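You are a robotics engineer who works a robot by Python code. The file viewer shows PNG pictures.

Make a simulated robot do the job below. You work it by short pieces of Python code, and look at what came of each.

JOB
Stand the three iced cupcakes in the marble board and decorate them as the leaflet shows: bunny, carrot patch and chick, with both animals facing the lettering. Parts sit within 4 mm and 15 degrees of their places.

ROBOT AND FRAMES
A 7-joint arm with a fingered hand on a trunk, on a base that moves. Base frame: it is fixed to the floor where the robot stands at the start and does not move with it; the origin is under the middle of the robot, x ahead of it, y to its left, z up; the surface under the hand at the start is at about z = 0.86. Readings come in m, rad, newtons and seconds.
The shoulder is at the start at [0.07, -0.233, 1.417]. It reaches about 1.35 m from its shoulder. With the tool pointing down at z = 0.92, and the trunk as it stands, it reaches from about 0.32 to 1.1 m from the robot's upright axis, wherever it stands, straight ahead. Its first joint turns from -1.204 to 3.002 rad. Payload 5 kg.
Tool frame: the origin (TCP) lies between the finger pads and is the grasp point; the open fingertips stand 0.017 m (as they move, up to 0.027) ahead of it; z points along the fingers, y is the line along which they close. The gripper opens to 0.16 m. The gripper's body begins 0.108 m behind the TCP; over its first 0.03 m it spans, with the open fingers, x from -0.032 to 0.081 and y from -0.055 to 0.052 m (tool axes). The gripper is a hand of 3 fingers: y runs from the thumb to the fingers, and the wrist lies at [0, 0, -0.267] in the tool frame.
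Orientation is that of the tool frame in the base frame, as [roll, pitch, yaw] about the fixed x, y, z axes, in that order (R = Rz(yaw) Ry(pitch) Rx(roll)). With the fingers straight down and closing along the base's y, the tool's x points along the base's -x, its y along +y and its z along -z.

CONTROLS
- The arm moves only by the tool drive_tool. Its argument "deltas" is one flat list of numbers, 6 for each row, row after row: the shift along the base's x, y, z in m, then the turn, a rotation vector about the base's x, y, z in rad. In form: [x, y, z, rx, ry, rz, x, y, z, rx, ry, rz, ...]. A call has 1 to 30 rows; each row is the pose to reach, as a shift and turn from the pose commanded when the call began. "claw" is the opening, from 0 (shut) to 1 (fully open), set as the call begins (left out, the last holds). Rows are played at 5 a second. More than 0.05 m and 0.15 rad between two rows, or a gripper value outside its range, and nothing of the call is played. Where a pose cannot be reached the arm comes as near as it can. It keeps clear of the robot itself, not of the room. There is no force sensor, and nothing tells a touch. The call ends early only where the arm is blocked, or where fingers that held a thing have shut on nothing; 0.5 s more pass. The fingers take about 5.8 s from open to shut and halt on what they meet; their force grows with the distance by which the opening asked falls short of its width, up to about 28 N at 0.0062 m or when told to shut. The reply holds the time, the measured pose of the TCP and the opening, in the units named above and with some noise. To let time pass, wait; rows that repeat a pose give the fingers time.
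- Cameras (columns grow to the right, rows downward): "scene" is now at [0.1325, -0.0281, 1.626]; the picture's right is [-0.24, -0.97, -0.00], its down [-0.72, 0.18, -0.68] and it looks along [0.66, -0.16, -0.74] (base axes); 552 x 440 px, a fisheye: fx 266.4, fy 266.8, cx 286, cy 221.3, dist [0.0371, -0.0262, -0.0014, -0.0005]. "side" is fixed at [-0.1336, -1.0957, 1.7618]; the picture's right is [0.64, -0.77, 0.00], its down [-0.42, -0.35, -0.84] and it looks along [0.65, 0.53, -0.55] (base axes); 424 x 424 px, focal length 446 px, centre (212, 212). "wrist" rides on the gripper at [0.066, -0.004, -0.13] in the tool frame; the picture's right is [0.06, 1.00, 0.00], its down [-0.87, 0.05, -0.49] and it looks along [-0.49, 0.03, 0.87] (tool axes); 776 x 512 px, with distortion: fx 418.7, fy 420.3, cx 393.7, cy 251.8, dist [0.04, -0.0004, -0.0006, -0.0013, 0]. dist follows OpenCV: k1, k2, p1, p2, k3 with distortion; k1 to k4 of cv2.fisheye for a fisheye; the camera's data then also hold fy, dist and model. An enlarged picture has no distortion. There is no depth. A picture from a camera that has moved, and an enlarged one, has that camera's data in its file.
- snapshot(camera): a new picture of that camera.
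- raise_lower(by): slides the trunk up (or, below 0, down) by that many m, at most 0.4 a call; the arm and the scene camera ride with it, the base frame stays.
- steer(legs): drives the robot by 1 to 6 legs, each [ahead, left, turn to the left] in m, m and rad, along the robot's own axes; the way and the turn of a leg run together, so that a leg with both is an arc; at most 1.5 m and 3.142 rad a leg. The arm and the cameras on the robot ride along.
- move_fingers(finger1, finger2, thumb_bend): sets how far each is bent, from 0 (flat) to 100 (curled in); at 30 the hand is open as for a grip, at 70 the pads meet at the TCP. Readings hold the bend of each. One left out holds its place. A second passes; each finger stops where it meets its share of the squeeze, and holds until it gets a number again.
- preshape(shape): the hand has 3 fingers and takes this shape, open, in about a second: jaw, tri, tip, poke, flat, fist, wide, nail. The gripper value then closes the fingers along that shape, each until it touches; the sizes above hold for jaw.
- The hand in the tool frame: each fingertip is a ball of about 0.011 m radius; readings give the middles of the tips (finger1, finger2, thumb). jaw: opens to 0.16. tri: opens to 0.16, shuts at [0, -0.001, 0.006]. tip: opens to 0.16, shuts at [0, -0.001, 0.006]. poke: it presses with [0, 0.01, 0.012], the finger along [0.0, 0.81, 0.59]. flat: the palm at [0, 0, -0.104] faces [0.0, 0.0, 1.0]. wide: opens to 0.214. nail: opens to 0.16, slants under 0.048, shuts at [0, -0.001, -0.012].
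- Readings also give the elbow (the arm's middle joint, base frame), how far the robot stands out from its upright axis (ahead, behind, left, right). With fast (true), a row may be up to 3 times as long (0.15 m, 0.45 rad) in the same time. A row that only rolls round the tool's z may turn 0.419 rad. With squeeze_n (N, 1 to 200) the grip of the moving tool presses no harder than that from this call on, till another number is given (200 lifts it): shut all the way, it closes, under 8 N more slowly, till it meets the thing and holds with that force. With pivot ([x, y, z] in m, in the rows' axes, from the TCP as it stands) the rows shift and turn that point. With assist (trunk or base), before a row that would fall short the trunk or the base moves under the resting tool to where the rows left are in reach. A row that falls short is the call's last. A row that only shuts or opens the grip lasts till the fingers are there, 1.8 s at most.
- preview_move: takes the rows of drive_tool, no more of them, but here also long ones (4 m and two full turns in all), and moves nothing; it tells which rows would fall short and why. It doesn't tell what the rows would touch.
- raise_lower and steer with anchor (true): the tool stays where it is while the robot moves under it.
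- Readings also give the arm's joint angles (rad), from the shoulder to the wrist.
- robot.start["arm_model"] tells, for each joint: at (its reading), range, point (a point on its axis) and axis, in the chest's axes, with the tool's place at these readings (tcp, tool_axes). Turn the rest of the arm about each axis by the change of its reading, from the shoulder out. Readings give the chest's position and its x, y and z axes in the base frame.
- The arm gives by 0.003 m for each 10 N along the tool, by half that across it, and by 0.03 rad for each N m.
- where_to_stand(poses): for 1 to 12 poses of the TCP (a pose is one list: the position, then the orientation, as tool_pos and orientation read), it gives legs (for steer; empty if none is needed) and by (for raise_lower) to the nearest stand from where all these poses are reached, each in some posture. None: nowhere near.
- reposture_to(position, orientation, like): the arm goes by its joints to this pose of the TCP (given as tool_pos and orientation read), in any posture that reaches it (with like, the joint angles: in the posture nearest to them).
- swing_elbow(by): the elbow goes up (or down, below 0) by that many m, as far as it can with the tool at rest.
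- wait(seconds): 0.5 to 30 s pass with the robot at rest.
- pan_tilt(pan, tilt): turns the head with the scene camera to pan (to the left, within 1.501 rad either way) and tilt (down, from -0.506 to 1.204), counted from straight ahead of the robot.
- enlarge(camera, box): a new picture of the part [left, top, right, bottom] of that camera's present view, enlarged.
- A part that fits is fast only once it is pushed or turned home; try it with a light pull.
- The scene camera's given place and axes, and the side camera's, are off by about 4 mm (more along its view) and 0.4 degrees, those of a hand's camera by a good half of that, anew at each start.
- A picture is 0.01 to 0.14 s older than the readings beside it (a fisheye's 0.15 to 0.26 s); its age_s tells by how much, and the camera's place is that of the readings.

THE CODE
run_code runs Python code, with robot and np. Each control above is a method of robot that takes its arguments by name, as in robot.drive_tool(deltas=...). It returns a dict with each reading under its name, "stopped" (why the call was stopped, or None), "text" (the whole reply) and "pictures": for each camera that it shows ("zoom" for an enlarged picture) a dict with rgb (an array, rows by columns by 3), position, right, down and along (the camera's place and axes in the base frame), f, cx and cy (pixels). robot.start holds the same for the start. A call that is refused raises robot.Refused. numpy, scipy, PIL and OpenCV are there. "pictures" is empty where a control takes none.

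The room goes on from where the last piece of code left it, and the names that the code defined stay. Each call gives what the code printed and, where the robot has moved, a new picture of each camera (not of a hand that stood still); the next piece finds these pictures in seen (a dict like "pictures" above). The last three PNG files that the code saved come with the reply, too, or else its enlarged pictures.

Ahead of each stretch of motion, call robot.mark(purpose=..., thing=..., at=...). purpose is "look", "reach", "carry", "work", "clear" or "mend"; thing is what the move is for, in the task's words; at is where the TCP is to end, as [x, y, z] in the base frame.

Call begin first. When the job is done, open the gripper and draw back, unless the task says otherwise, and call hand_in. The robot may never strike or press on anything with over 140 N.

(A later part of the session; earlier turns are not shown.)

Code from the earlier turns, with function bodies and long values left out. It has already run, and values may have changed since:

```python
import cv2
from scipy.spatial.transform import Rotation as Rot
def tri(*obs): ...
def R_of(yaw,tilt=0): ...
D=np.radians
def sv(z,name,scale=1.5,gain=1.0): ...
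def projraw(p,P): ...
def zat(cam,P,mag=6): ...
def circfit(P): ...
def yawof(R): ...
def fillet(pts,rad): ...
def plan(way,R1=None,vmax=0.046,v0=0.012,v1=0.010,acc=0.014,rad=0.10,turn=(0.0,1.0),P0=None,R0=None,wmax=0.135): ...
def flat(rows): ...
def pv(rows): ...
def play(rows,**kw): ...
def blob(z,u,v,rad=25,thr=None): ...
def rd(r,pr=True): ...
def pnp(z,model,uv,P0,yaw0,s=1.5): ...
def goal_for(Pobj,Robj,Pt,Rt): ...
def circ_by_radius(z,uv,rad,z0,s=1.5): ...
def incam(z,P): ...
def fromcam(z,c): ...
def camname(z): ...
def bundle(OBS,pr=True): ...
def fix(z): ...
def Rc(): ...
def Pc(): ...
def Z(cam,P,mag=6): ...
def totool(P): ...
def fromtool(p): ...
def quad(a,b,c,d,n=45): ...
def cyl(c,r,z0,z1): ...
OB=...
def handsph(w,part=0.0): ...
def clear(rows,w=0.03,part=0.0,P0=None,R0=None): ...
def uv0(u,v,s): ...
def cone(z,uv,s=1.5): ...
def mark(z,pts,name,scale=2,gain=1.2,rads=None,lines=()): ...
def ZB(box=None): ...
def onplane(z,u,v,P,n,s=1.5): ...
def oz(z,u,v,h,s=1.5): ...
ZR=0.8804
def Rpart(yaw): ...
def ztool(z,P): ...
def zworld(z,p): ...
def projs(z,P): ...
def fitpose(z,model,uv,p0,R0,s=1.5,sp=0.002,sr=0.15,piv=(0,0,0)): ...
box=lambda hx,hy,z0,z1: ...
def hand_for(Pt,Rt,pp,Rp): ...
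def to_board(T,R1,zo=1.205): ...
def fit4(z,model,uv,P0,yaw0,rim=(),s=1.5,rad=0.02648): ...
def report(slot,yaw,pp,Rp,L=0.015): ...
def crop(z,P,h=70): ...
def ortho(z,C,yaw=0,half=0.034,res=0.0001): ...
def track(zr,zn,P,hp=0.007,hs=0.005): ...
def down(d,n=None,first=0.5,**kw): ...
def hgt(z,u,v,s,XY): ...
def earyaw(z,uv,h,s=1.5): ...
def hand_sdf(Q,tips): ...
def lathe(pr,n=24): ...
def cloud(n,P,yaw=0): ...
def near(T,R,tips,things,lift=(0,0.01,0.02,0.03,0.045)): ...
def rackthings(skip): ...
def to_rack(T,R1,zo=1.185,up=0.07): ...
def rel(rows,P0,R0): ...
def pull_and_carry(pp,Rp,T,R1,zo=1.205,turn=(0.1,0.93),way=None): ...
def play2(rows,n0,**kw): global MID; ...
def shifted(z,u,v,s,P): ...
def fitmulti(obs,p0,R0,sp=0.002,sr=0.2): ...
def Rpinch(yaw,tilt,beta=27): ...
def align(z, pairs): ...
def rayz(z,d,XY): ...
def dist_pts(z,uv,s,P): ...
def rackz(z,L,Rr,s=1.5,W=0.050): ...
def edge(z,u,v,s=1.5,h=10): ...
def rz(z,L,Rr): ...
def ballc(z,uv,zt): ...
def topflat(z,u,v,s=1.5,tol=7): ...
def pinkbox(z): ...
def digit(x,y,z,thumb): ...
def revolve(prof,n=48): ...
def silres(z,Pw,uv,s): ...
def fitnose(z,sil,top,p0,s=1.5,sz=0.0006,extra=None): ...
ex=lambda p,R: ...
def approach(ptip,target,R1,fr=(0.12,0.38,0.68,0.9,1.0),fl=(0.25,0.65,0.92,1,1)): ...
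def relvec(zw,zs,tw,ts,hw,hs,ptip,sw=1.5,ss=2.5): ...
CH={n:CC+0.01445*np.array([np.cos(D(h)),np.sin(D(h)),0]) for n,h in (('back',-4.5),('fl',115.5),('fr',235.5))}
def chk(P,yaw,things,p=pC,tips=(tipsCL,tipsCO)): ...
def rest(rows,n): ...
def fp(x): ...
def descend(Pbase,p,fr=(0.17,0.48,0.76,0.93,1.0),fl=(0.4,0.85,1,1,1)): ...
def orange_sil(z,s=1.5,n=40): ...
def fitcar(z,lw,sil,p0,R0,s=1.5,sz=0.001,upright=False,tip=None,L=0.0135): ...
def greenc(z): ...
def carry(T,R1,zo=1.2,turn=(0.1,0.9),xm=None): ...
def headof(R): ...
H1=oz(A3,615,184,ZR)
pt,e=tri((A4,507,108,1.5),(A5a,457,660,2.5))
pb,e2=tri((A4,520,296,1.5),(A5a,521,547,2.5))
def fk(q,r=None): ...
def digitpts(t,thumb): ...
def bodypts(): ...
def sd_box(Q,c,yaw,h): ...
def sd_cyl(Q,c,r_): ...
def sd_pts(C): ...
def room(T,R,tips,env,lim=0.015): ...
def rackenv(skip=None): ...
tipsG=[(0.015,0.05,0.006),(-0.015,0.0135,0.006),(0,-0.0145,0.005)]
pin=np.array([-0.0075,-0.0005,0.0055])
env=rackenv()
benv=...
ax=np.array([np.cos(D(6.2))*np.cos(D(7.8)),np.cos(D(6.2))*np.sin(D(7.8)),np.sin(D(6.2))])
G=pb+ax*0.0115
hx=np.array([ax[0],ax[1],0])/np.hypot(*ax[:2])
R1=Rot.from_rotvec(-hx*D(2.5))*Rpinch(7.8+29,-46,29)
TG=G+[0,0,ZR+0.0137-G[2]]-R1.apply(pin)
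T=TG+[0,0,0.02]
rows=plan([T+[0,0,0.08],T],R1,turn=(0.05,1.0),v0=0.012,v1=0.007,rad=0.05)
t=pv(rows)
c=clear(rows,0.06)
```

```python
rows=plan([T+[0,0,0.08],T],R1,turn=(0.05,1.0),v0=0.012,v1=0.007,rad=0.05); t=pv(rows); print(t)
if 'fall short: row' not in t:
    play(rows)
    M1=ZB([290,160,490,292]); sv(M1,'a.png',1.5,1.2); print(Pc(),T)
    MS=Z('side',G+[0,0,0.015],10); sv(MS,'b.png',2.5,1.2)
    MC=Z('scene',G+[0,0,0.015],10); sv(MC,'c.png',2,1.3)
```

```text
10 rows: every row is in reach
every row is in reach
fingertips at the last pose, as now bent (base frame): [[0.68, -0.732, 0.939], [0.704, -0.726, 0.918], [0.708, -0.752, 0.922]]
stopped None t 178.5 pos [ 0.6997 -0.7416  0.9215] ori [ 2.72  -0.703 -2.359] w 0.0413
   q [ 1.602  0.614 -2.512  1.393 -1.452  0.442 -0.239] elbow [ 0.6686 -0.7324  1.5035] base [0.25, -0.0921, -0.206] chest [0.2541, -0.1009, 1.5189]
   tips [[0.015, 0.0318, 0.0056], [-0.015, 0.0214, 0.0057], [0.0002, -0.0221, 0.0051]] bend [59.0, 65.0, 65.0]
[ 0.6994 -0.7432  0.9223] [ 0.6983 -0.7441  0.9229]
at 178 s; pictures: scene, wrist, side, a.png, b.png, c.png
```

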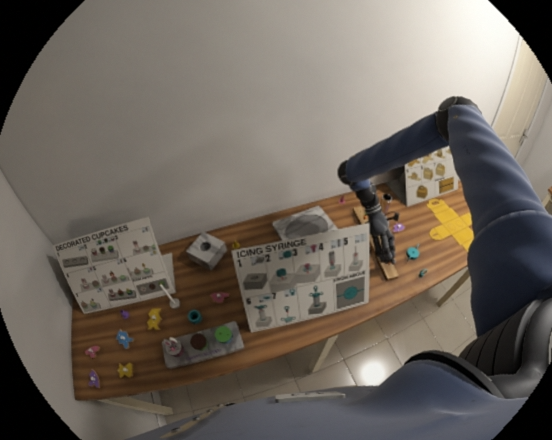

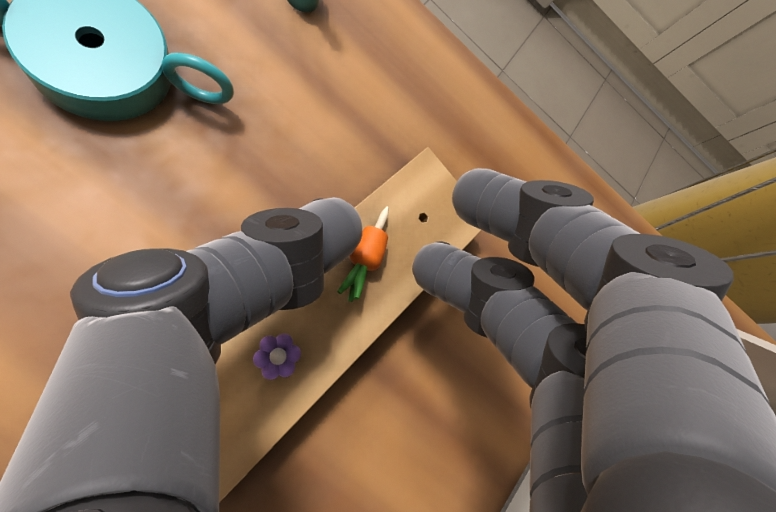

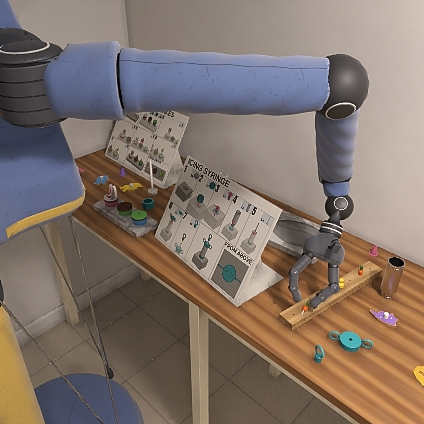

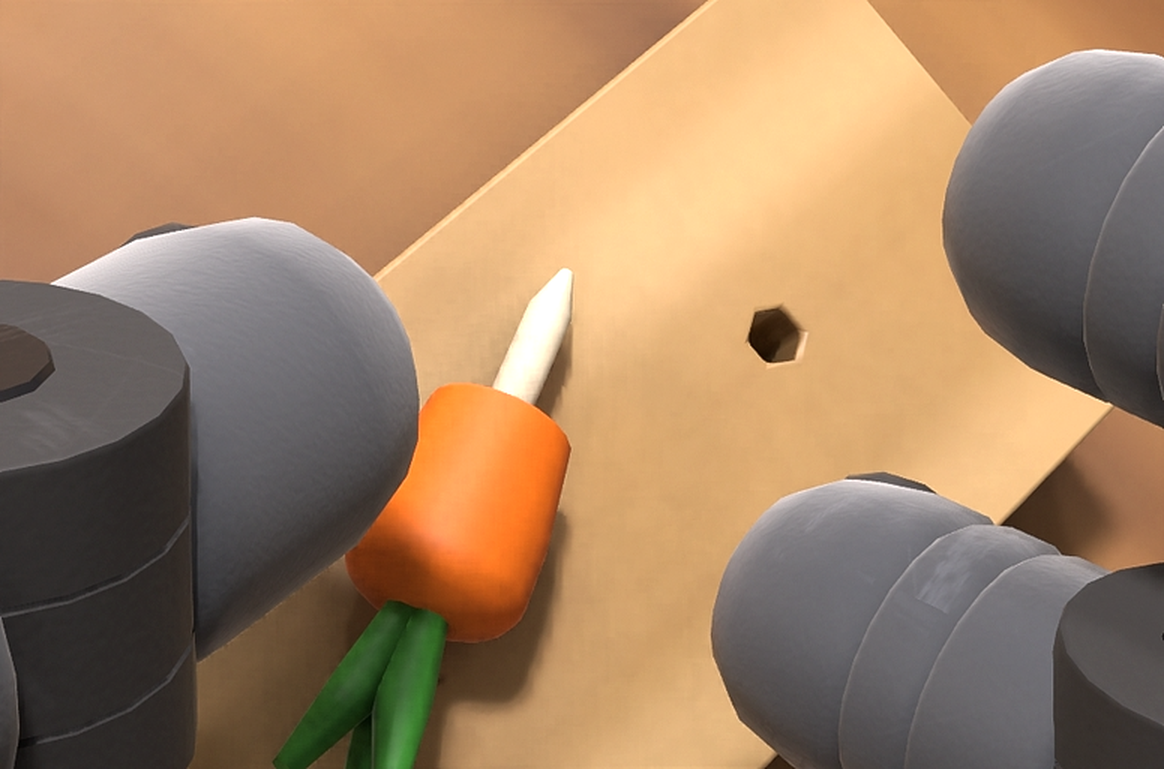

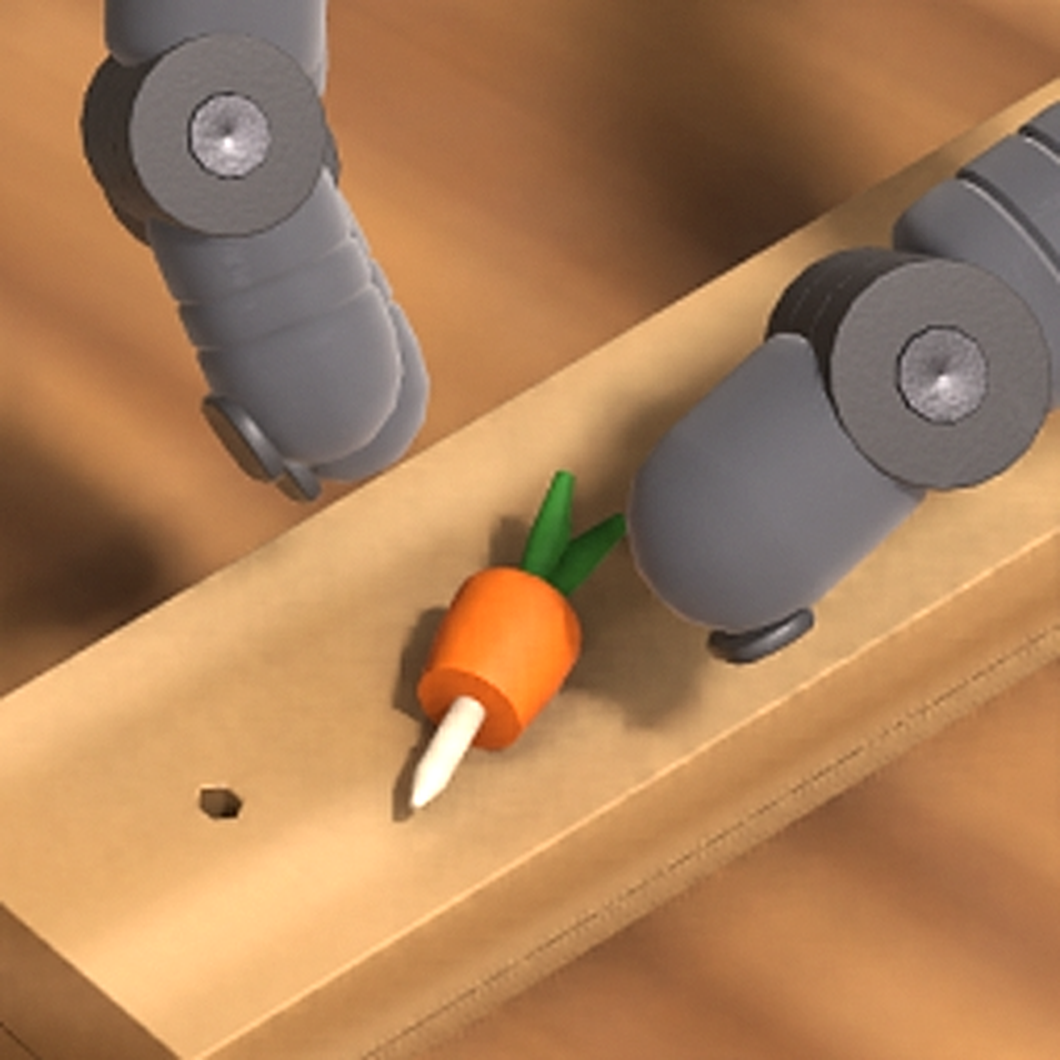

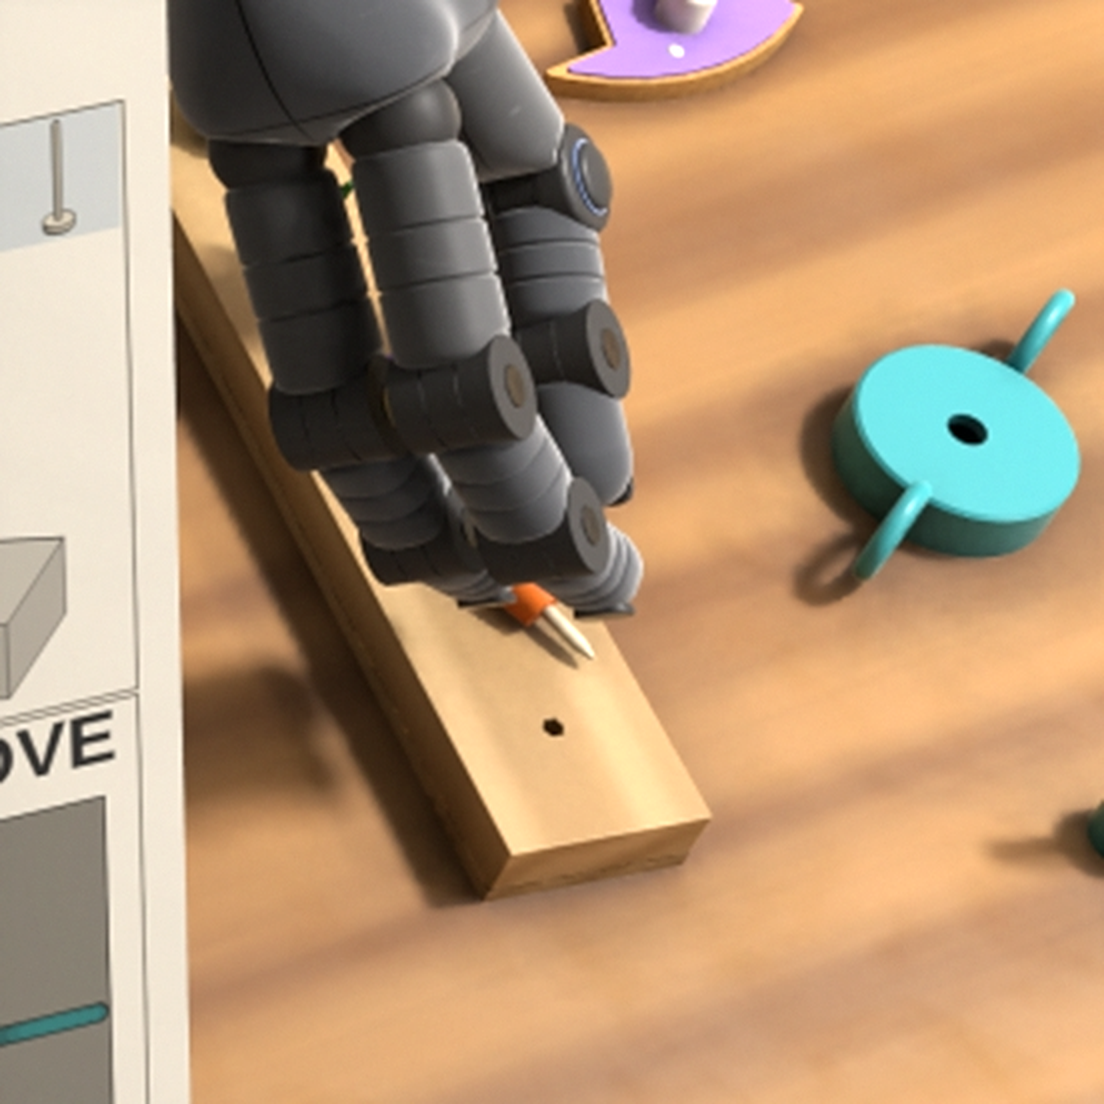

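```python
bt,rt=ballc(M1,[(255,217),(292,222),(345,255),(378,282),(408,340),(419,400),(415,450),(395,495)],0.0052); b2,r2=ballc(M1,[(845,479),(785,495),(742,540),(718,590),(711,645),(728,700),(760,742)],0.0058); b1,r1=ballc(M1,[(1100,49),(1050,60),(995,95),(960,155),(943,220),(950,275),(985,332)],0.0058)
print(bt,rt,b2,r2,b1,r1); bt,b2,b1=bt/1000,b2/1000,b1/1000
MSa=align(MS,[(fromtool(bt),cone(MS,[(660,445),(637,480),(629,520),(638,565),(668,605),(720,630),(770,622)],2.5)[0]),(fromtool(b1),cone(MS,[(390,325),(401,365),(394,410),(362,447),(320,462),(280,455)],2.5)[0])])
Hh,e=tri((M1,777,336,1.5),(MSa,220,803,2.5)); print('hole',Hh,e*1000,Hh-H1)
pt2,e=tri((M1,566,270,1.5),(MSa,417,804,2.5)); print('tip',pt2,e*1000,pt2-pt)
M2=ZB([300,130,500,310]); sv(M2,'a.png',1.5,1.1)
```

```text
[  0.2908 -22.1163   5.2   ] 11.62043252963378 [-14.1796  19.2447   5.8   ] 10.134577091087687 [15.6639 30.7779  5.8   ] 10.157560013711906
align [[ 1.2554 -1.4639  0.6592]
 [ 1.7042 -0.7573  1.3246]]
hole [ 0.6633 -0.7285  0.8823] [0.1129 0.1129] [-0.0002 -0.0017  0.0019]
tip [ 0.6723 -0.7467  0.887 ] [0.1196 0.1196] [-0.0003 -0.0018  0.002 ]
at 178 s; pictures: a.png
```

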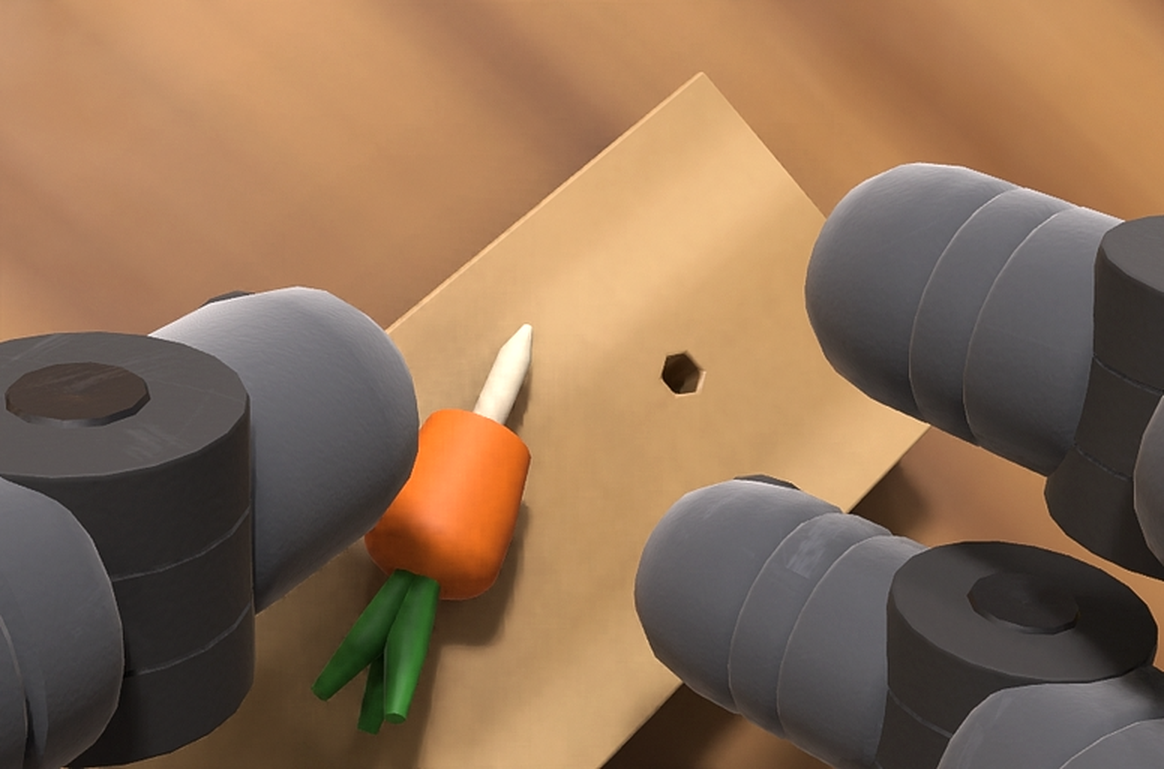

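```python
rackz(M2,[edge(M2,680,88),edge(M2,400,317)],[edge(M2,915,441),edge(M2,615,755)],W=0.0495)
off=Hh-H1; lat=np.cross([0,0,1],hx); upv=np.cross(ax,lat); lx=np.cos(D(57))*lat+np.sin(D(57))*upv
Rly=Rot.from_matrix(np.c_[lx,np.cross(ax,lx),ax])
sil=[(450,408),(430,416),(500,424),(522,441),(530,460),(520,505),(500,570),(485,592),(460,600),(385,569),(367,545)]
pk,Rk=fitcar(M2,[(396,717),(319,694),(368,730)],sil,ztool(M2,pb+off),M2['R'].inv()*Rly,tip=(528,325),L=0.015); print(fromtool(pk)-pb-off,(Rc()*Rk).apply([0,0,1]),ax)
pin=np.array([-0.0073,-0.0008,0.0055]); tipsG=[(0.0155,0.031,0.006),(-0.0143,0.0118,0.0058),(0.0003,-0.0145,0.0052)]; tipsGO=[(0.0155,0.031,0.006),tuple(b2),tuple(bt)]
Gt=G+off; Gt[2]=Hh[2]+0.0138; print(room(Gt-off-Rc().apply(pin),Rc(),tipsG,env),room(Gt-off-Rc().apply(pin),Rc(),tipsGO,env))
descend(Gt,pin)
M3=ZB([295,180,475,299]); sv(M3,'a.png',1.5,1.2); print(Pc())
MS3=Z('side',G+[0,0,0.015],10); sv(MS3,'b.png',2.5,1.2)
```

```text
width 49.51 rack z 0.8804 TCP above rack 41.84
base [-15.6  -5.9  35.3] mid [-23.8 -10.4  23.5] up [-0.546 -0.302 -0.781] tilt 38.6 leaf heading 106.5 rms 1.29
[-0.0015  0.0003 -0.0021] [0.9858 0.1381 0.0952] [0.985  0.1349 0.108 ]
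{'f2-rack': 0.8, 'th-rack': 0.4, 'th-flower': 14.4} {'f2-rack': 3.3, 'th-rack': 1.3, 'th-flower': 14.4}
descend [ -1.4517  -2.2505 -17.4132]
stopped None t 179.7 pos [ 0.6962 -0.7456  0.9052] ori [ 2.72  -0.703 -2.359] w 0.0413
   q [ 1.574  0.609 -2.51   1.367 -1.436  0.435 -0.244] elbow [ 0.6674 -0.7321  1.491 ] base [0.25, -0.0921, -0.206] chest [0.2546, -0.1009, 1.5189]
   tips [[0.015, 0.0318, 0.0056], [-0.015, 0.0214, 0.0057], [0.0002, -0.0221, 0.0051]] bend [59.0, 65.0, 65.0]
[ 0.6976 -0.7454  0.9065]
at 180 s; pictures: scene, wrist, side, a.png, b.png
```

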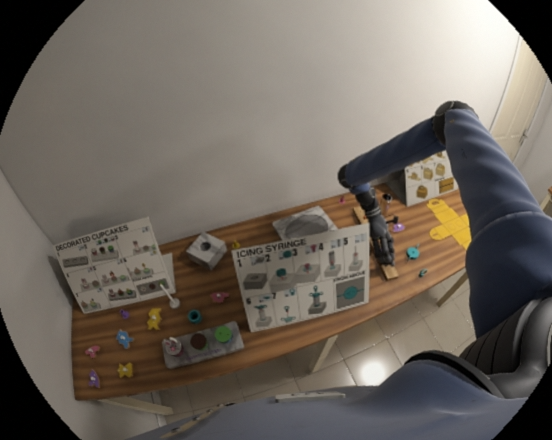

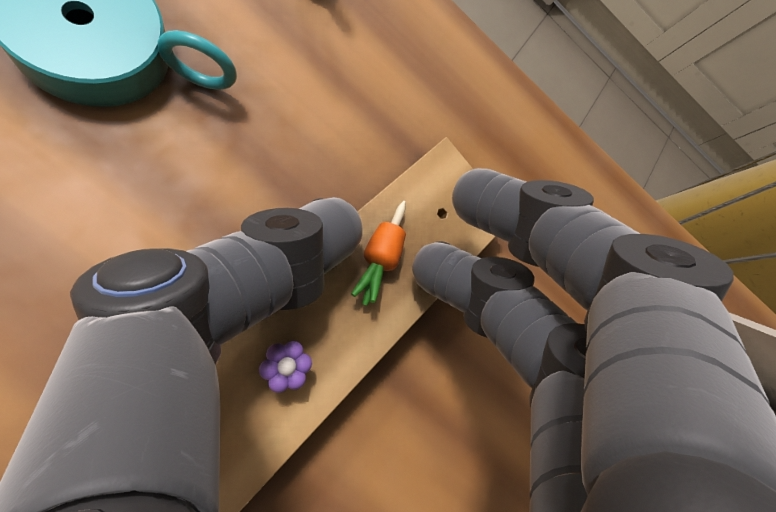

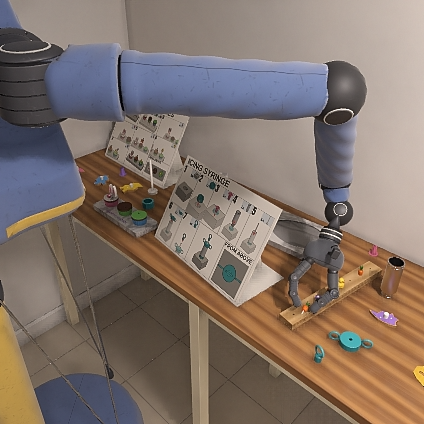

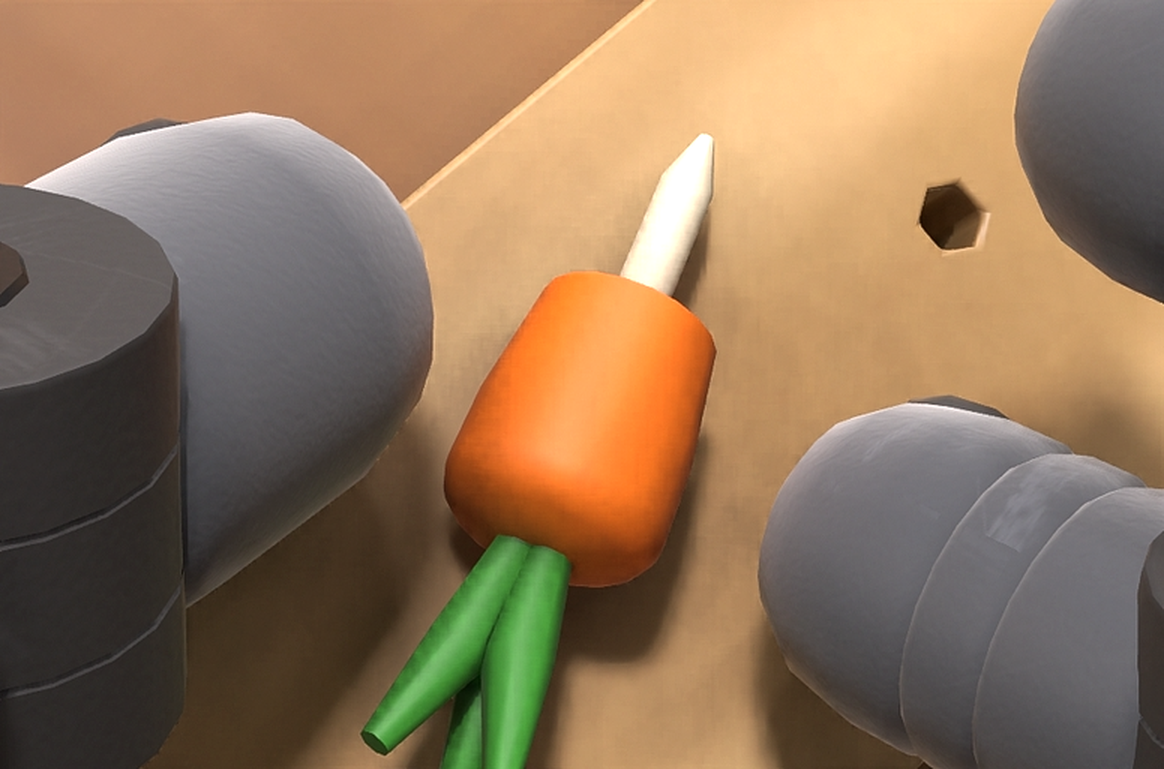

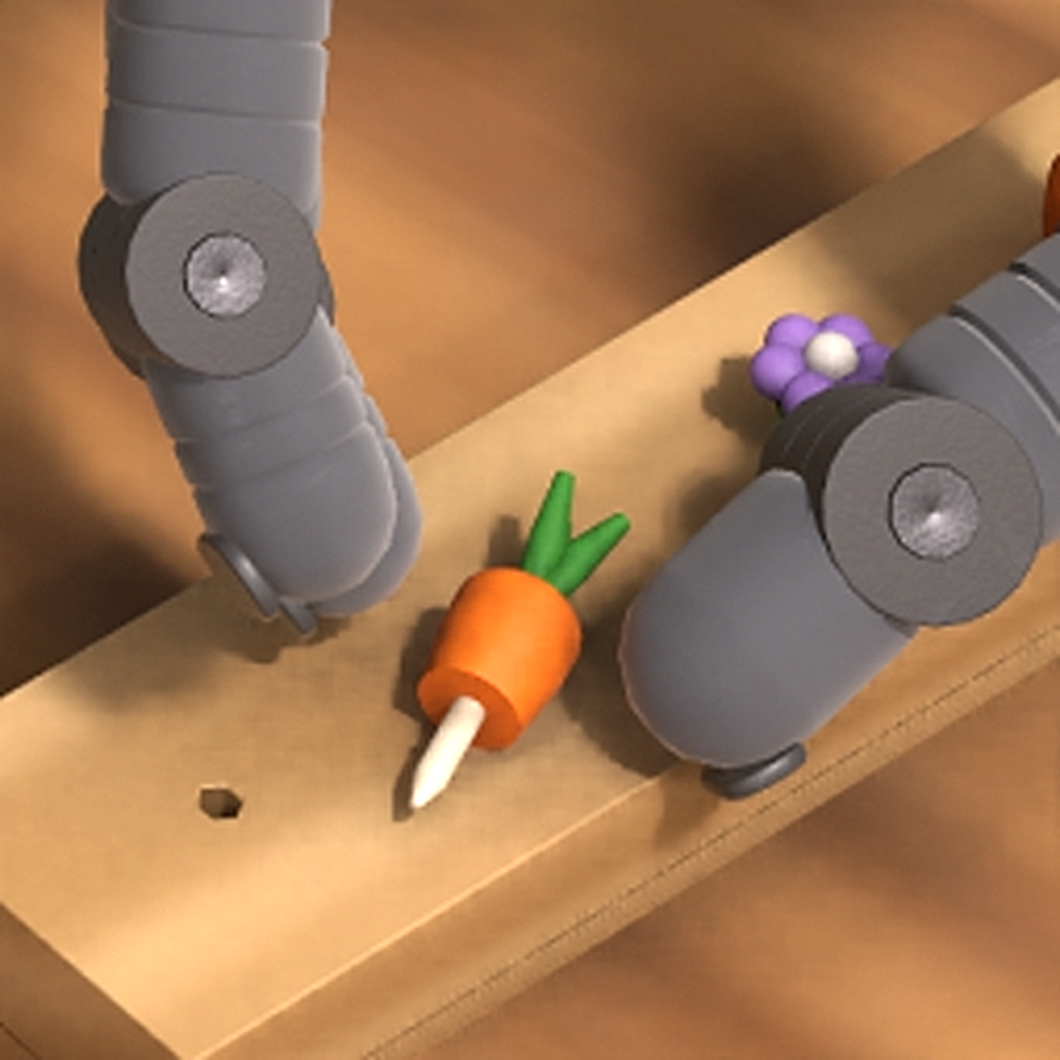

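```python
def shiftpx(za,zb,u,v,s=2.5,h=45,hs=70):
    a=np.asarray(za['rgb']).astype(np.float32); b=np.asarray(zb['rgb']).astype(np.float32); u,v=int(u/s),int(v/s)
    A=a[v-h:v+h,u-h:u+h]; u0,v0=max(0,u-h-hs),max(0,v-h-hs); m=cv2.matchTemplate(b[v0:v+h+hs,u0:u+h+hs],A,cv2.TM_CCOEFF_NORMED); i,j=np.unravel_index(m.argmax(),m.shape)
    pk_=lambda l,c,r:0.5*(l-r)/(l-2*c+r)
    return np.array([u0+j+pk_(*m[i,j-1:j+2])-(u-h),v0+i+pk_(*m[i-1:i+2,j])-(v-h)])*s
s1=shiftpx(MS,MS3,230,135,h=25); st=shiftpx(MS,MS3,942,375,h=25); print(s1,st)
MS3a=align(MS3,[(fromtool(bt),cone(MS3,np.array([(660,445),(637,480),(629,520),(638,565),(668,605),(720,630),(770,622)])+st,2.5)[0]),(fromtool(b1),cone(MS3,np.array([(390,325),(401,365),(394,410),(362,447),(320,462),(280,455)])+s1,2.5)[0])])
Hh,e=tri((M3,954,217,1.5),(MS3a,220,803,2.5)); print('hole',Hh,e*1000,Hh-H1)
pt2,e=tri((M3,706,136,1.5),(MS3a,417,804,2.5)); print('tip',pt2,e*1000,pt2-pt)
off=(Hh-H1+pt2-pt)/2; q=fromtool(pin)-pb-off; print('pinch along/lat/up',q@ax*1000,q@lat*1000,q@upv*1000,'above rack',(fromtool(pin)[2]-Hh[2])*1000)
for f in (0,0.33,0.67,1,1.2): print(f,room(Pc()-off,Rc(),np.array(tipsGO)*(1-f)+f*np.array(tipsG),env))
M4=ZB([300,120,520,318]); sv(M4,'a.png',1.5,1.1)
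```

```text
[ -4.3578 140.385 ] [ -8.2106 137.2855]
align [[ 1.9095 -0.9155  1.4912]
 [ 2.2317 -0.0519  2.1105]]
hole [ 0.6633 -0.7281  0.8837] [0.1195 0.1195] [-0.0002 -0.0014  0.0033]
tip [ 0.6723 -0.7463  0.8884] [0.133 0.133] [-0.0002 -0.0014  0.0034]
pinch along/lat/up 11.844952811154727 -0.2362755370136458 7.045540755543421 above rack 13.984529930798129
0 {'f2-rack': 3.4, 'th-rack': 1.5, 'th-flower': 14.9}
0.33 {'f2-rack': 2.6, 'th-rack': 1.0, 'th-flower': 14.9}
0.67 {'f2-rack': 1.8, 'th-rack': -0.1, 'th-flower': 14.9}
1 {'f2-rack': 0.9, 'th-rack': 0.5, 'th-flower': 14.9}
1.2 {'f2-rack': 0.4, 'th-rack': 1.0, 'th-flower': 14.9}
at 180 s; pictures: a.png
```

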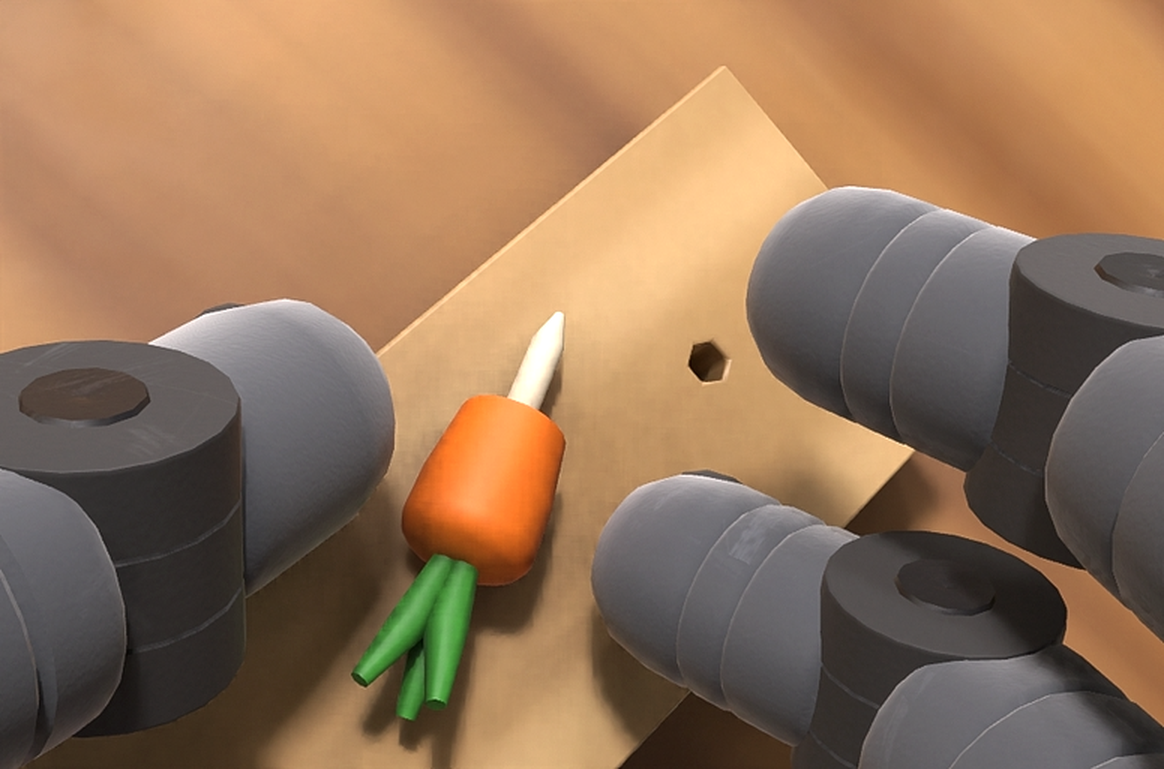

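```python
robot.mark(purpose='mend',thing='carrot',at=[float(x) for x in Pc()])
r=rd(robot.move_fingers(finger2=70.5,thumb_bend=69.6)); print(r['fingertips'],r['bend'])
BOX6=[290,185,490,317]
M5=ZB([300,120,520,318]); sv(M5,'a.png',1.5,1.2); print(Pc())
MS5=Z('side',G+[0,0,0.015],10); sv(MS5,'b.png',2.5,1.2)
```

```text
stopped None t 181.0 pos [ 0.6972 -0.7454  0.9058] ori [ 2.717 -0.703 -2.358] w 0.0324
   q [ 1.574  0.609 -2.51   1.365 -1.438  0.436 -0.246] elbow [ 0.666  -0.7284  1.4919] base [0.25, -0.0921, -0.206] chest [0.2543, -0.1004, 1.5189]
[[0.015, 0.0318, 0.0056], [-0.0147, 0.0141, 0.0073], [0.0001, -0.0118, 0.0046]] [59.0, 68.0, 70.0]
[ 0.6991 -0.7454  0.9072]
at 181 s; pictures: scene, wrist, side, a.png, b.png
```

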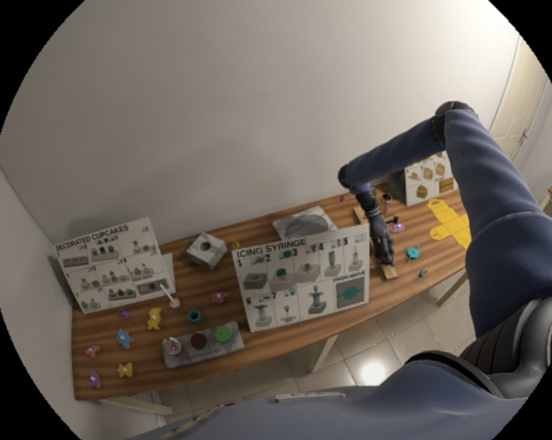

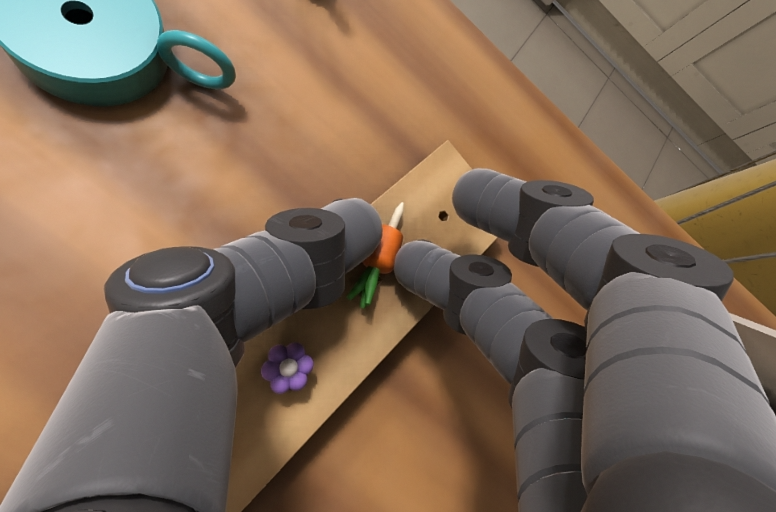

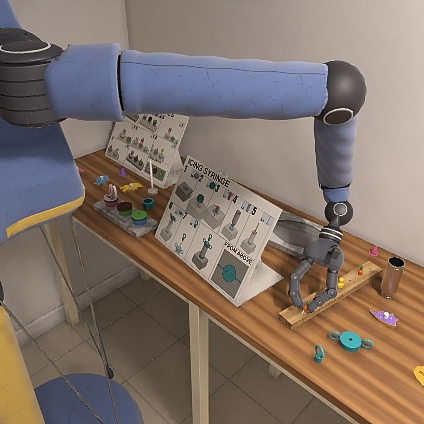

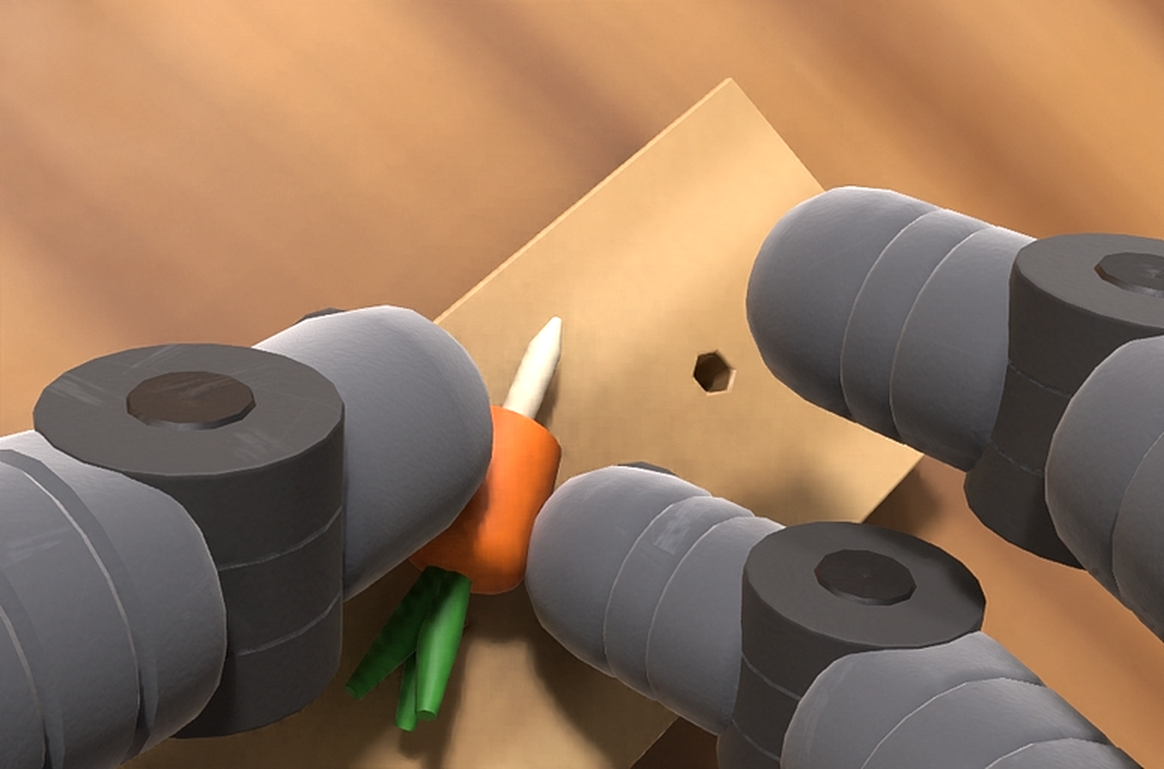

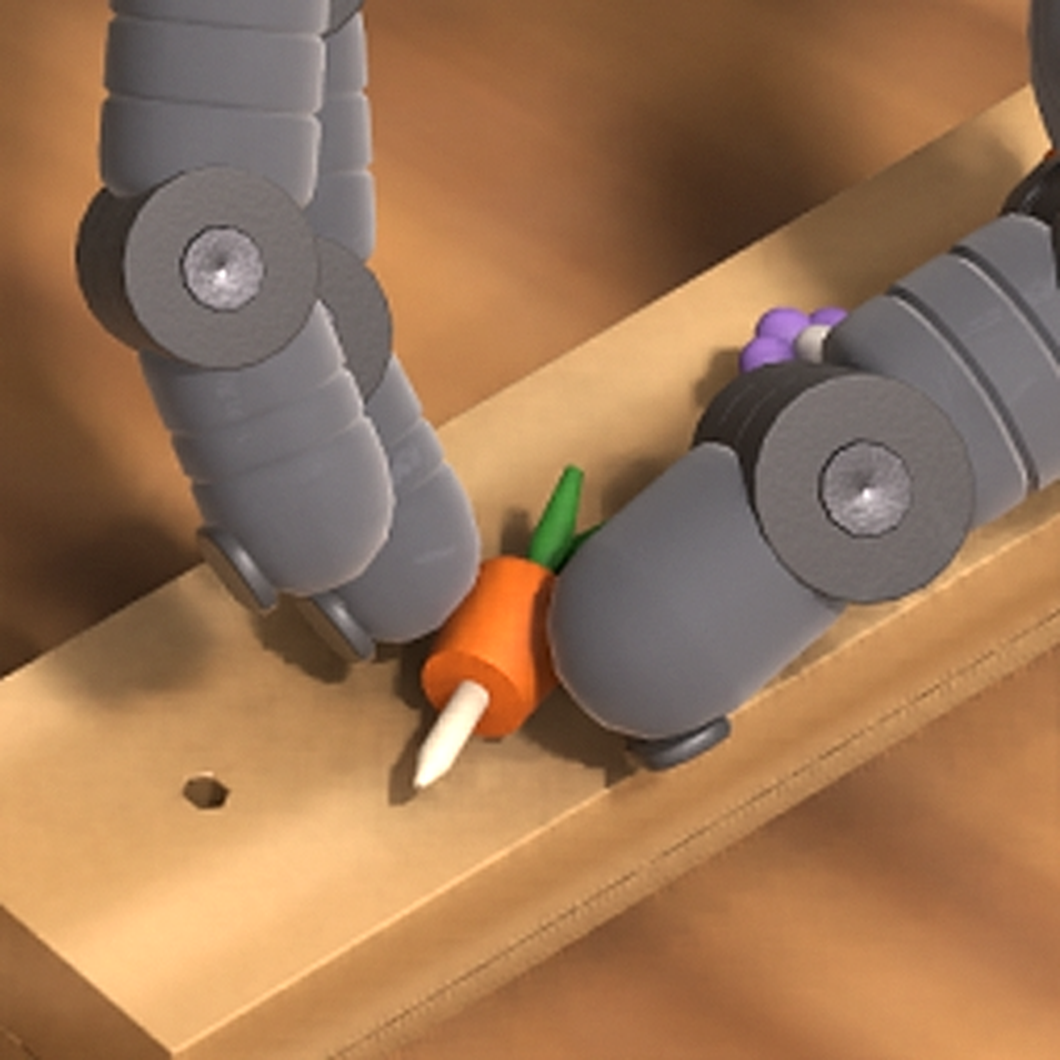

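```python
robot.mark(purpose='carry',thing='carrot',at=[float(x) for x in CH['fl']+[-0.01,0,0.02]])
play([[0,0,0.003,0,0,0],[0,0,0.008,0,0,0]])
M6=ZB([300,120,520,318]); sv(M6,'a.png',1.5,1.2); print(Pc())
MS6=Z('side',G+[0,0,0.015],10); sv(MS6,'b.png',2.5,1.2)
```

```text
stopped None t 182.0 pos [ 0.6964 -0.7443  0.9138] ori [ 2.722 -0.703 -2.36 ] w 0.0312
   q [ 1.587  0.614 -2.508  1.379 -1.445  0.435 -0.243] elbow [ 0.6668 -0.7326  1.4971] base [0.25, -0.0921, -0.206] chest [0.2544, -0.1008, 1.5188]
   tips [[0.015, 0.0318, 0.0056], [-0.0153, 0.0097, 0.0051], [-0.0004, -0.0115, 0.0041]] bend [59.0, 71.0, 69.0]
[ 0.6983 -0.7444  0.9137]
at 183 s; pictures: scene, wrist, side, a.png, b.png
```

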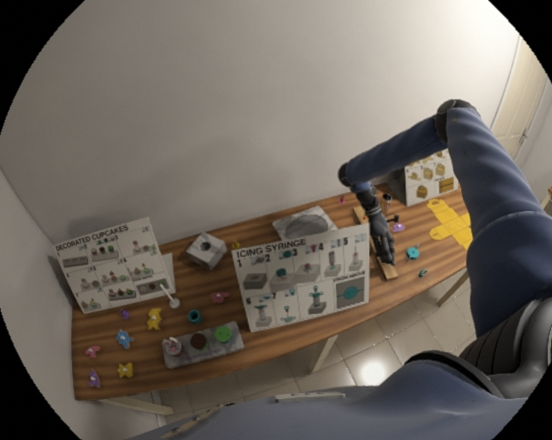

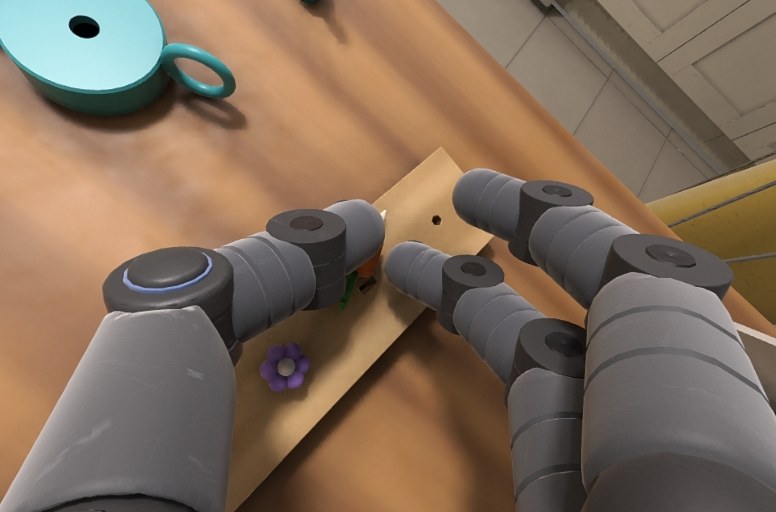

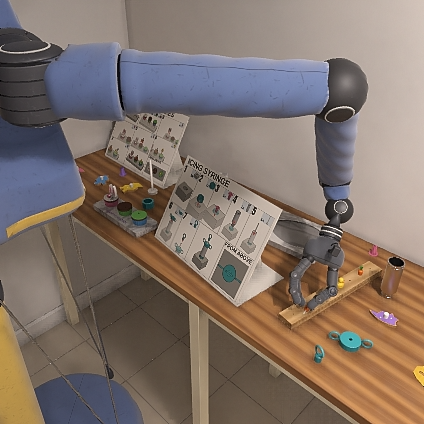

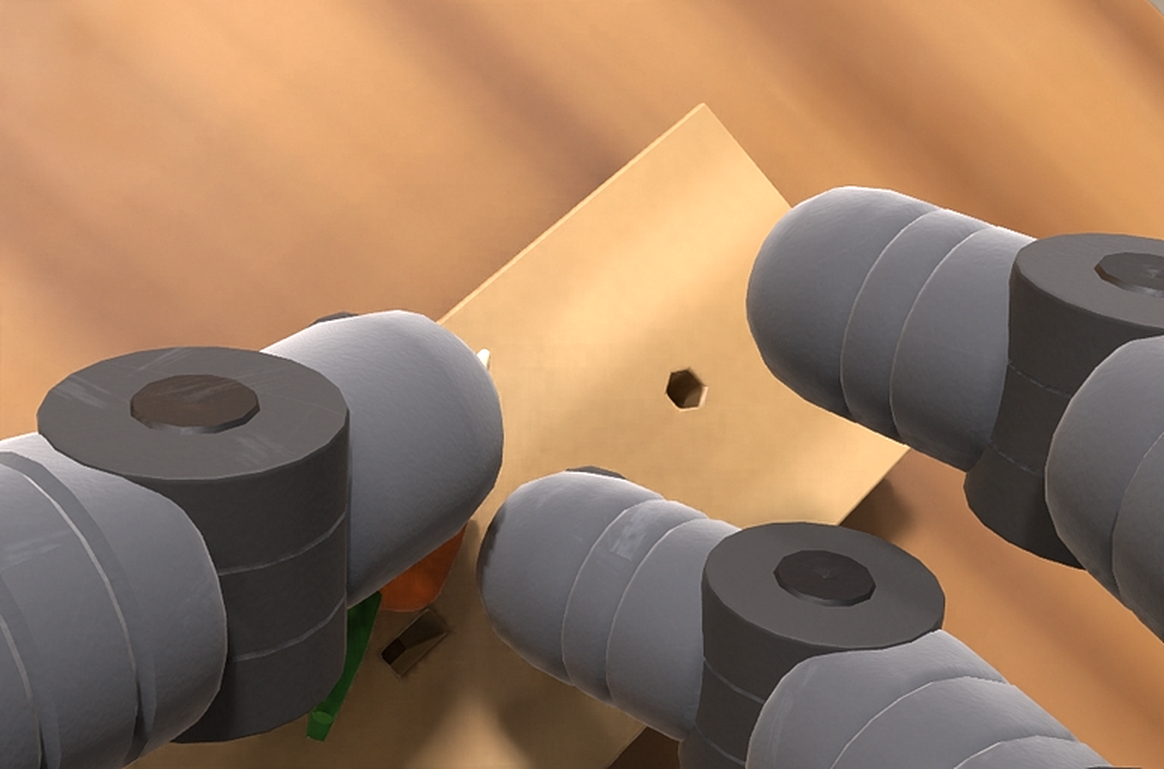

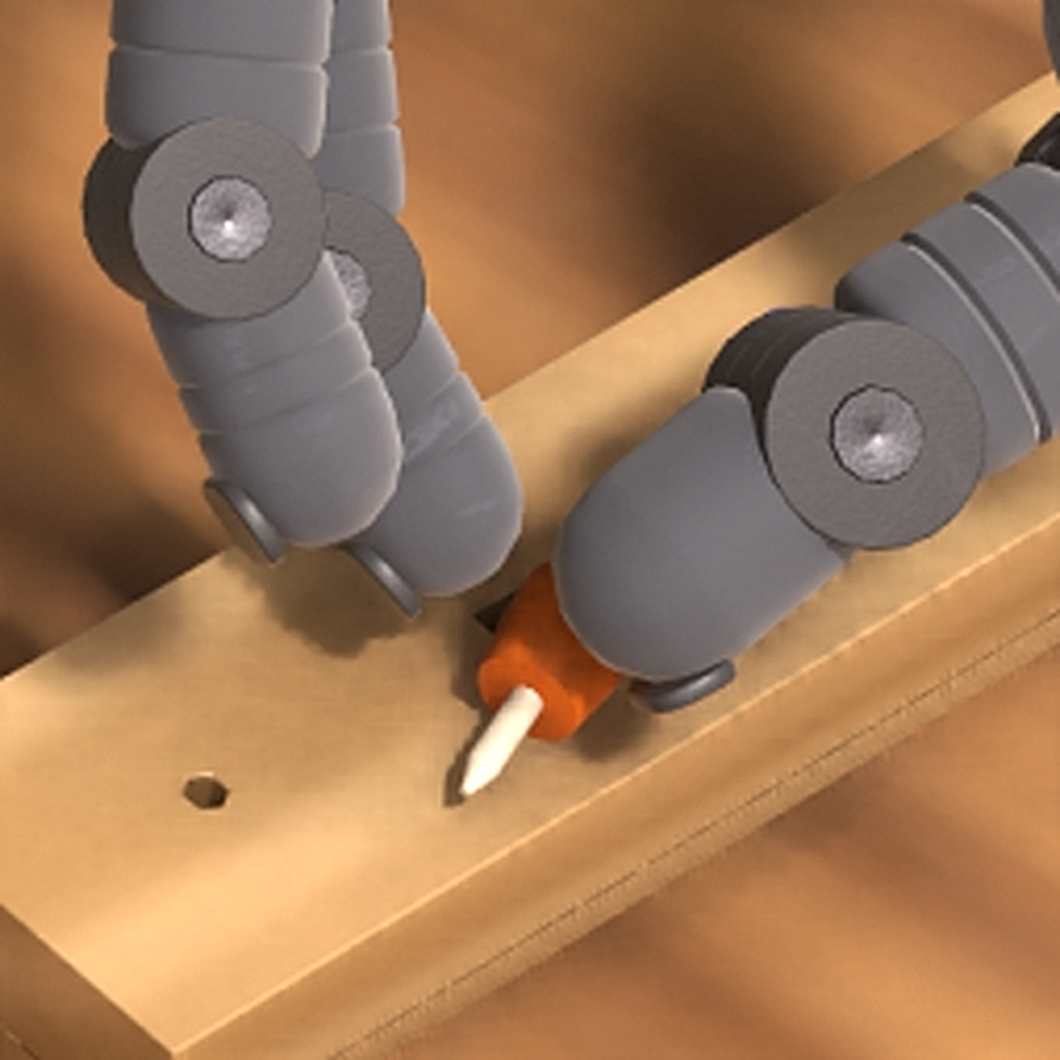

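```python
robot.mark(purpose='mend',thing='carrot',at=[float(x) for x in Pc()+[0,-0.005,-0.01]])
r=rd(robot.move_fingers(finger2=65,thumb_bend=64.5)); print(r['fingertips'],r['bend'])
M7=ZB([300,120,520,318]); sv(M7,'a.png',1.5,1.2); print(Pc())
MS7=Z('side',G+[0,0,0.015],10); sv(MS7,'b.png',2.5,1.2)
A7=Z('side',[0.81,-0.77,0.89],3.3); sv(A7,'c.png',2.5,1.2)
```

```text
stopped None t 183.6 pos [ 0.6966 -0.7444  0.9137] ori [ 2.72  -0.703 -2.36 ] w 0.043
   q [ 1.587  0.614 -2.508  1.379 -1.445  0.435 -0.243] elbow [ 0.6667 -0.7331  1.4952] base [0.25, -0.0921, -0.206] chest [0.2555, -0.1005, 1.5185]
[[0.015, 0.0318, 0.0056], [-0.015, 0.0182, 0.0063], [0.0002, -0.0234, 0.0043]] [59.0, 67.0, 65.0]
[ 0.6985 -0.7443  0.9136]
at 184 s; pictures: scene, wrist, side, a.png, b.png, c.png
```

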